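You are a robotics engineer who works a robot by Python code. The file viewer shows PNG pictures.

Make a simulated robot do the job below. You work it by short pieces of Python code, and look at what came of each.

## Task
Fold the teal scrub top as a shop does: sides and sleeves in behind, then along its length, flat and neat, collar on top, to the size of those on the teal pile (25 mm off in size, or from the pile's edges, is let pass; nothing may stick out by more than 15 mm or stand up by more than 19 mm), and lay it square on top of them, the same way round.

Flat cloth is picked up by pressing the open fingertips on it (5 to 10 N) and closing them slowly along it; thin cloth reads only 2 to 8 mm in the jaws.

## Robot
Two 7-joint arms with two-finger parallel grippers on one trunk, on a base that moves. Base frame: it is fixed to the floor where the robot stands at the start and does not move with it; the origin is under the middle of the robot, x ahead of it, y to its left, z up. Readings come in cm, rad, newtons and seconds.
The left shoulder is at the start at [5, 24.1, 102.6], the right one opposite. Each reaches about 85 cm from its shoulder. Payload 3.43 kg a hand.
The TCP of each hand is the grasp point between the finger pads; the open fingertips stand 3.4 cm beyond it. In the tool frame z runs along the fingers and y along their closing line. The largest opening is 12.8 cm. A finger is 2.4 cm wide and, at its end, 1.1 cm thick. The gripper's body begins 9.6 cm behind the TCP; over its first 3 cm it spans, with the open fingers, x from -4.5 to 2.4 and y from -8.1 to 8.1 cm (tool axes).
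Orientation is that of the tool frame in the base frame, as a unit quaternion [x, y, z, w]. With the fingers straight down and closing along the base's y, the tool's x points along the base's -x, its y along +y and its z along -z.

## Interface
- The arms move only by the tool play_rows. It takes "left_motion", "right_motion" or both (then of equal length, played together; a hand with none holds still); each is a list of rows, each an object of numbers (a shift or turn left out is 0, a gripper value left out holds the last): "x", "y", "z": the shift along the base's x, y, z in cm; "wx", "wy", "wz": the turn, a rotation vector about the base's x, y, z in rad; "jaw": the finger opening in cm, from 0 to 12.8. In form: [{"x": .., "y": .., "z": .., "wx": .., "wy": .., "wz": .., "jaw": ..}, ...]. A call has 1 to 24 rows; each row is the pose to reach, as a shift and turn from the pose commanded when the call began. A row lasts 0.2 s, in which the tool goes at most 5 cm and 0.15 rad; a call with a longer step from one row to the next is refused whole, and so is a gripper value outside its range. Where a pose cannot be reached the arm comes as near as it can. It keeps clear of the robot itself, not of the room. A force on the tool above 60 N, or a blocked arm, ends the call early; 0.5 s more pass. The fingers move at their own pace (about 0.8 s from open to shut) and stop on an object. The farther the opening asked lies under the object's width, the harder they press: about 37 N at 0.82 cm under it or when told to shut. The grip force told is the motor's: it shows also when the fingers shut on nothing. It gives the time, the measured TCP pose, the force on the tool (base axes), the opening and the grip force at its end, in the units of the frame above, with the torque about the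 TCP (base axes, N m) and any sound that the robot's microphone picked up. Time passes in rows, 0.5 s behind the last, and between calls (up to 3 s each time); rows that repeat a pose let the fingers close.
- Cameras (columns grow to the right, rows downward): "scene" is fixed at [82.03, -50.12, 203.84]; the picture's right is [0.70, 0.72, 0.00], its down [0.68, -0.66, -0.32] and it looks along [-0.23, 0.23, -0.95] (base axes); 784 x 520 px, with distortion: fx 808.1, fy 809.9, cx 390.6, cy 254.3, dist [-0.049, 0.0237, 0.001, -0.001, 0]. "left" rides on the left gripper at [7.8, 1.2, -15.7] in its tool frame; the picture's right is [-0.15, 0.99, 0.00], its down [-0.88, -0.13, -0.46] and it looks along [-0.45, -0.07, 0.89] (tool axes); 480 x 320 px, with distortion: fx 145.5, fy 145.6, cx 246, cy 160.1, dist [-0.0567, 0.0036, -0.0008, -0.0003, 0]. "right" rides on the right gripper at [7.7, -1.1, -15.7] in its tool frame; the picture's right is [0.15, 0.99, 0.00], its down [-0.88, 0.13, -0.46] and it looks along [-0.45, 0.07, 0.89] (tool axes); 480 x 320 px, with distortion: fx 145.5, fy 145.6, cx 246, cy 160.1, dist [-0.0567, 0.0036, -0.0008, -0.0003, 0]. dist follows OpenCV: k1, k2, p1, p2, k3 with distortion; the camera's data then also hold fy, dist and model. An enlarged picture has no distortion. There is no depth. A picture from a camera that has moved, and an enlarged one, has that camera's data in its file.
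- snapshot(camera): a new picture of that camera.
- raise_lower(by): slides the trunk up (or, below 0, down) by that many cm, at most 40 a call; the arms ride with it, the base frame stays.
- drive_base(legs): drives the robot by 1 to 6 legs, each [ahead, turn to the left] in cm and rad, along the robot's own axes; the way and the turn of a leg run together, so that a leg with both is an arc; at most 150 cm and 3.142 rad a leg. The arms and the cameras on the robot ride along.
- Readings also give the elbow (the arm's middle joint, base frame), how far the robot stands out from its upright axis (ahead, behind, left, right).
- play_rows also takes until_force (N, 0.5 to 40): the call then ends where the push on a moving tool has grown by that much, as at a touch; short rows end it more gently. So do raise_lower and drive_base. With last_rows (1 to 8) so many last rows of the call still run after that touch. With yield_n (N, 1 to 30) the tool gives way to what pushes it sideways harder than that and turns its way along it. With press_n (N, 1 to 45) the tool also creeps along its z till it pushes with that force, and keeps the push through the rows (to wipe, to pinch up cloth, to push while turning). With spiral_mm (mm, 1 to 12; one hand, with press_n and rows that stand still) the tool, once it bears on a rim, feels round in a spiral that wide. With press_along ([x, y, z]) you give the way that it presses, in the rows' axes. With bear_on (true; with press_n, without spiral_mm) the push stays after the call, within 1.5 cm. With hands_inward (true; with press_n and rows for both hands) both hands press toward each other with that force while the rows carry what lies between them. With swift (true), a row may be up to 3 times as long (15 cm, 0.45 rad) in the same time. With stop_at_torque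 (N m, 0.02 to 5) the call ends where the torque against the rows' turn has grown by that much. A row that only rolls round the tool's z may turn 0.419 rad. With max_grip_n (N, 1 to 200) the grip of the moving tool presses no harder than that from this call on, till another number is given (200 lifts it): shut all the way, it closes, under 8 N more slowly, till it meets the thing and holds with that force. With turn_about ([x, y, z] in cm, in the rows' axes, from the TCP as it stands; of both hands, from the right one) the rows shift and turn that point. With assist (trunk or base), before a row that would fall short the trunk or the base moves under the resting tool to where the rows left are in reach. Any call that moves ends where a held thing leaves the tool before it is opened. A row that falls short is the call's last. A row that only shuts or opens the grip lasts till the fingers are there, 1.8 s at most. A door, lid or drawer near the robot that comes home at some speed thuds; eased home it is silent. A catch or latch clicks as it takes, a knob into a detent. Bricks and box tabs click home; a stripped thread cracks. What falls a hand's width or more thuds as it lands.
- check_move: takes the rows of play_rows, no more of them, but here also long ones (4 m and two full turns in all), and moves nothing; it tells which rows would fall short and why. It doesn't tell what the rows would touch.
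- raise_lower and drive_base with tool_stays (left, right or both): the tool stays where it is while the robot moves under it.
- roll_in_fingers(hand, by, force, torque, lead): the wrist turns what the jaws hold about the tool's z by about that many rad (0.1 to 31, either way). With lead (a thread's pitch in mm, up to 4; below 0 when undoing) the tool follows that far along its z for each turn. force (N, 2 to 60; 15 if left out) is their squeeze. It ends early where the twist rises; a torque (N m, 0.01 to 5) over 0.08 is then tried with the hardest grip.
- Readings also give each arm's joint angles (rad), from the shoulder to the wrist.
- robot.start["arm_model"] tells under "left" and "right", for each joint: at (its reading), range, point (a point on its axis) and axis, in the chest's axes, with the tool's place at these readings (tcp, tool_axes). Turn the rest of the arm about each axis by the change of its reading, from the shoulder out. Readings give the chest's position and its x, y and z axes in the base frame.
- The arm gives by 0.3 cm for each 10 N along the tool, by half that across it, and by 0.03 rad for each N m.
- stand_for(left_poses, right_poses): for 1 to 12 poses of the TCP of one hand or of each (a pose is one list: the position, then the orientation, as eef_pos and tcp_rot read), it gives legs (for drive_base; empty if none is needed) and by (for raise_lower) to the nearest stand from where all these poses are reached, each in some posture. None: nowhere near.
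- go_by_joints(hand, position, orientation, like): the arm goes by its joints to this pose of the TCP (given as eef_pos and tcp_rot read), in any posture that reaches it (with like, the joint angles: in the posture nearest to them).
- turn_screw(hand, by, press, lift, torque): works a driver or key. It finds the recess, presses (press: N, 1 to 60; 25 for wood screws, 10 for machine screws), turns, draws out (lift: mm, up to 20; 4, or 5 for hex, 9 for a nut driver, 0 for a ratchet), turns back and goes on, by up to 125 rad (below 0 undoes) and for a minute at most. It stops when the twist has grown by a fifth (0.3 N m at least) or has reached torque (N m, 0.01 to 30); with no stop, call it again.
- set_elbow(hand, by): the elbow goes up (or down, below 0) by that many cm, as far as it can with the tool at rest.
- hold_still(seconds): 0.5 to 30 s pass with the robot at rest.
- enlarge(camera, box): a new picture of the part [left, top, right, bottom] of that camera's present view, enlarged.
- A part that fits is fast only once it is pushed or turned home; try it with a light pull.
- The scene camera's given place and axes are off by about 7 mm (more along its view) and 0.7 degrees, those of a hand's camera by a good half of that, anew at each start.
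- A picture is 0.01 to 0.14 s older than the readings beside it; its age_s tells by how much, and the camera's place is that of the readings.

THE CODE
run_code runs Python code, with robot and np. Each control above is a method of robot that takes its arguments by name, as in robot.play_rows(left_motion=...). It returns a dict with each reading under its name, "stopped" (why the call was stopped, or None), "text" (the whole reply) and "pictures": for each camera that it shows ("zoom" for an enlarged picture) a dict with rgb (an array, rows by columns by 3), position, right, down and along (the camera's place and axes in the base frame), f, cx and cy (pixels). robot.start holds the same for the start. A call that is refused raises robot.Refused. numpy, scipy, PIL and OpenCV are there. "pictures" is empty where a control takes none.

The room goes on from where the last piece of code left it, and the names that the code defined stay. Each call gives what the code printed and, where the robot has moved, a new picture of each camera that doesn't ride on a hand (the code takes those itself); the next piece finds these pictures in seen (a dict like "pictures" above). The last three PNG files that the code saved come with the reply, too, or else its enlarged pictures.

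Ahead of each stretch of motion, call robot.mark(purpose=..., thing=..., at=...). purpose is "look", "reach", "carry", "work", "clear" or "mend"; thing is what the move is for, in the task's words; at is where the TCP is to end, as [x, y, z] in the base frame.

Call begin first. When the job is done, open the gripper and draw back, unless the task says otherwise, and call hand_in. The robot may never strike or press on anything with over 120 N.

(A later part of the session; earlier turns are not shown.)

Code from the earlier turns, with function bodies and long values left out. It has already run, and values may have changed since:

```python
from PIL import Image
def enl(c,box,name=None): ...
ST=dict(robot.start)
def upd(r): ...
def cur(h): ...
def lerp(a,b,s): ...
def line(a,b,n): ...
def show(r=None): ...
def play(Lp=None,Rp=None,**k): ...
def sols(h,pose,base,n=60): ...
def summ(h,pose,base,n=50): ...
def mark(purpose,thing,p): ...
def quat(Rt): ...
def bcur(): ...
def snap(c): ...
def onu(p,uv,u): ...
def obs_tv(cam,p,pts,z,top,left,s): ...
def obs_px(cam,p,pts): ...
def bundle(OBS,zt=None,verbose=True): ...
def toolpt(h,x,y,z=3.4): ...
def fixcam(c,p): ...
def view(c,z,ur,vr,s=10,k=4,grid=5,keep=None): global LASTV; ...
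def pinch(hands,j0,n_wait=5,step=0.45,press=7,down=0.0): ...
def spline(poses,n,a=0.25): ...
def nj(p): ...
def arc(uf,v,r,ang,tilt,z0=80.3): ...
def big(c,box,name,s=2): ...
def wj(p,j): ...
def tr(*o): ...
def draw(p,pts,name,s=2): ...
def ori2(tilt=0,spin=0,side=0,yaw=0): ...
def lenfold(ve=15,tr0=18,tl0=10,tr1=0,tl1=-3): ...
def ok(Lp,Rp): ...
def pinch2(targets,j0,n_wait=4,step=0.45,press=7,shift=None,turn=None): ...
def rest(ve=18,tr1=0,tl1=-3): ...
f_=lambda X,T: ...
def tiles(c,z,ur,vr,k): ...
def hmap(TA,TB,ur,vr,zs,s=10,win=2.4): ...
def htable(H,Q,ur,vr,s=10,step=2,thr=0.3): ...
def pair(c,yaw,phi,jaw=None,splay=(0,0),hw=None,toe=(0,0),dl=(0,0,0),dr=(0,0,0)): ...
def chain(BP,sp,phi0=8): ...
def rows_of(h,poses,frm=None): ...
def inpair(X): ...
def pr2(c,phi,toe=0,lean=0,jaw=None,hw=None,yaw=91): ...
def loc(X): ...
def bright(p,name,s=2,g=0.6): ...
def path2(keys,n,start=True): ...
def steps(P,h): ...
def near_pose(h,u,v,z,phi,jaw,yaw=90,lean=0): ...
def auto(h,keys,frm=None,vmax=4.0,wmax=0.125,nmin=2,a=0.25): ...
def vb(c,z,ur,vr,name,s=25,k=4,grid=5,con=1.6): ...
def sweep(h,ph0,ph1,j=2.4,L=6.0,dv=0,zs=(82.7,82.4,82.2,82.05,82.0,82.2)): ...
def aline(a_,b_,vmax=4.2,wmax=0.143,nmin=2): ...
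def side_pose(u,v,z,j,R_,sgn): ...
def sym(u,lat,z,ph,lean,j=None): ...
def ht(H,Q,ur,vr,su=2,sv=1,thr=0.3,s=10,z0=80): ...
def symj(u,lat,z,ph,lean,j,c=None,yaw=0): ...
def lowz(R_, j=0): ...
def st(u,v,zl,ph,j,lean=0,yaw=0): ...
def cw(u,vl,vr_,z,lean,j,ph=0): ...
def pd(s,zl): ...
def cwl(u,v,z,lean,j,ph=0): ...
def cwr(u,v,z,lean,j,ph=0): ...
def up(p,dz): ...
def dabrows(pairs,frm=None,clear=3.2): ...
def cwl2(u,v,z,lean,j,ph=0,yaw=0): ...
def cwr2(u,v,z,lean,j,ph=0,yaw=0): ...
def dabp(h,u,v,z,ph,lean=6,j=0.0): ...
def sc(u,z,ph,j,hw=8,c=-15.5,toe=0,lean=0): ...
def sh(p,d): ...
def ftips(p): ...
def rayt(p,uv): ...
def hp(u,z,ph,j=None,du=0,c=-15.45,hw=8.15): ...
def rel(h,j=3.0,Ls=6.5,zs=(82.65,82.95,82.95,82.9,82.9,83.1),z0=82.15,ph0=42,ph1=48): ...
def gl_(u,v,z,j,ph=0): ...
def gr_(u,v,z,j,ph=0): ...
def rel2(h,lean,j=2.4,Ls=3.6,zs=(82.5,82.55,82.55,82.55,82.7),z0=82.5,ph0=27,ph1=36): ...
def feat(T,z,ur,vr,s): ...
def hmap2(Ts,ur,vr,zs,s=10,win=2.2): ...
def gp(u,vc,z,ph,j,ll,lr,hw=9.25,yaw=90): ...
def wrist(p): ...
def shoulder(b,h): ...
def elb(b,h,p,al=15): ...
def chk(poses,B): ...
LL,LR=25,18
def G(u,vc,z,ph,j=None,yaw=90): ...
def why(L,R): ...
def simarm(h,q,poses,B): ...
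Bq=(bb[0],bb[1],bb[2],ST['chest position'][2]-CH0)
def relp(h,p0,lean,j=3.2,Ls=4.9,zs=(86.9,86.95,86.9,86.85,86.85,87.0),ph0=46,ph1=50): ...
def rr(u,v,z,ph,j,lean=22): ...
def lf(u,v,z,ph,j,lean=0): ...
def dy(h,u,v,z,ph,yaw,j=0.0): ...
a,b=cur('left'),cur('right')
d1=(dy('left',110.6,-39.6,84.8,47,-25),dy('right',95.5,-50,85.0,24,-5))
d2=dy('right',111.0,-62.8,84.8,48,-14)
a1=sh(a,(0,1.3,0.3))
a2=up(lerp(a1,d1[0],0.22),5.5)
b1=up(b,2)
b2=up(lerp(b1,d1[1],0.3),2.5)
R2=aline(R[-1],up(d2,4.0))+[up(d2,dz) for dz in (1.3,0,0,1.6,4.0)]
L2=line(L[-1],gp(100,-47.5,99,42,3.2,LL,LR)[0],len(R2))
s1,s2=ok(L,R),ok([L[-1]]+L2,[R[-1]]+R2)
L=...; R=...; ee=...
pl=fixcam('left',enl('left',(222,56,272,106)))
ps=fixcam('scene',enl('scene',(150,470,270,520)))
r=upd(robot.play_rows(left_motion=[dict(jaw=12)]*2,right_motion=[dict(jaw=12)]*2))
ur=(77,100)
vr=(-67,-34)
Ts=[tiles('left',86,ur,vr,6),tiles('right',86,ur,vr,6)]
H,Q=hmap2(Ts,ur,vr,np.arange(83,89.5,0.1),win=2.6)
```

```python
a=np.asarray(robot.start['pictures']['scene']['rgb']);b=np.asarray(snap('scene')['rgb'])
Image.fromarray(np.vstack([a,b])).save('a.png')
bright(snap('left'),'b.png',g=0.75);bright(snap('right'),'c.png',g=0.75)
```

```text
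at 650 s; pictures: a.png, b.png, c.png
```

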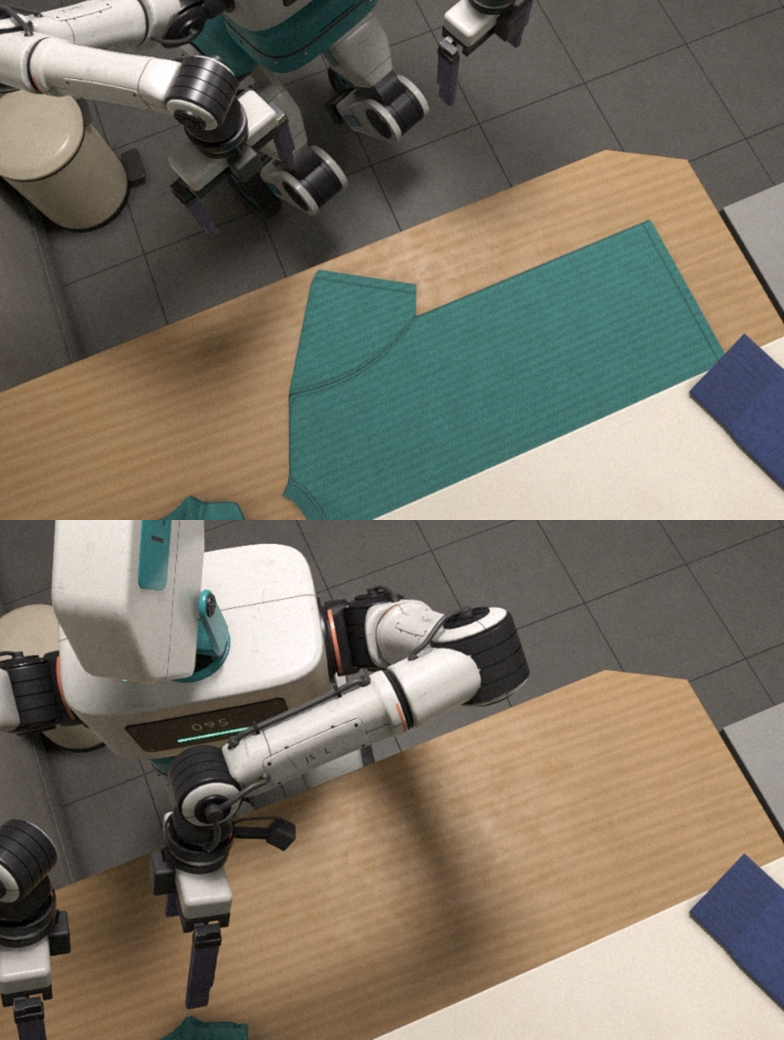

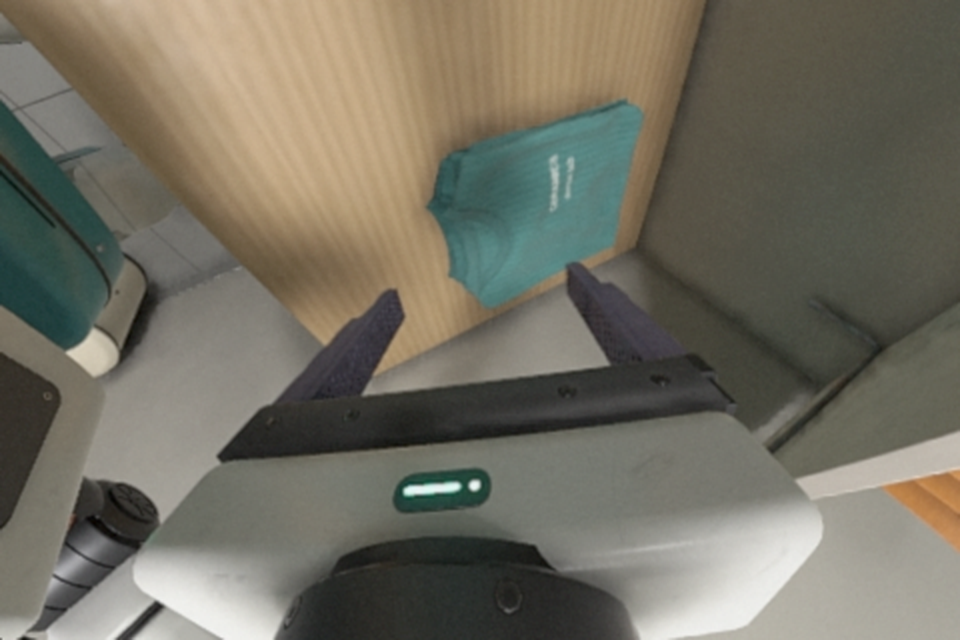

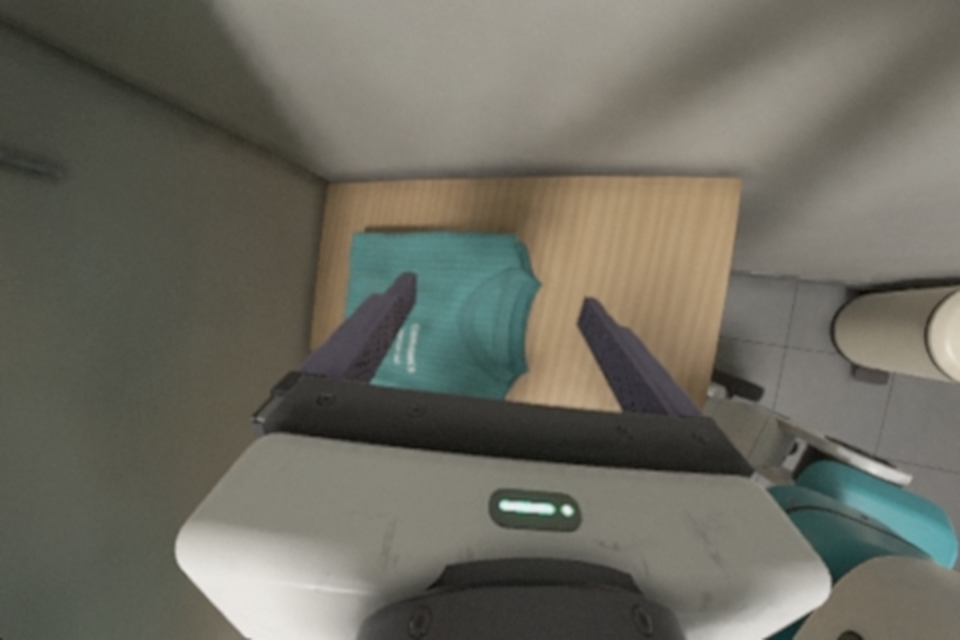

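Request:
hand_in()

```text
Handed in.
```

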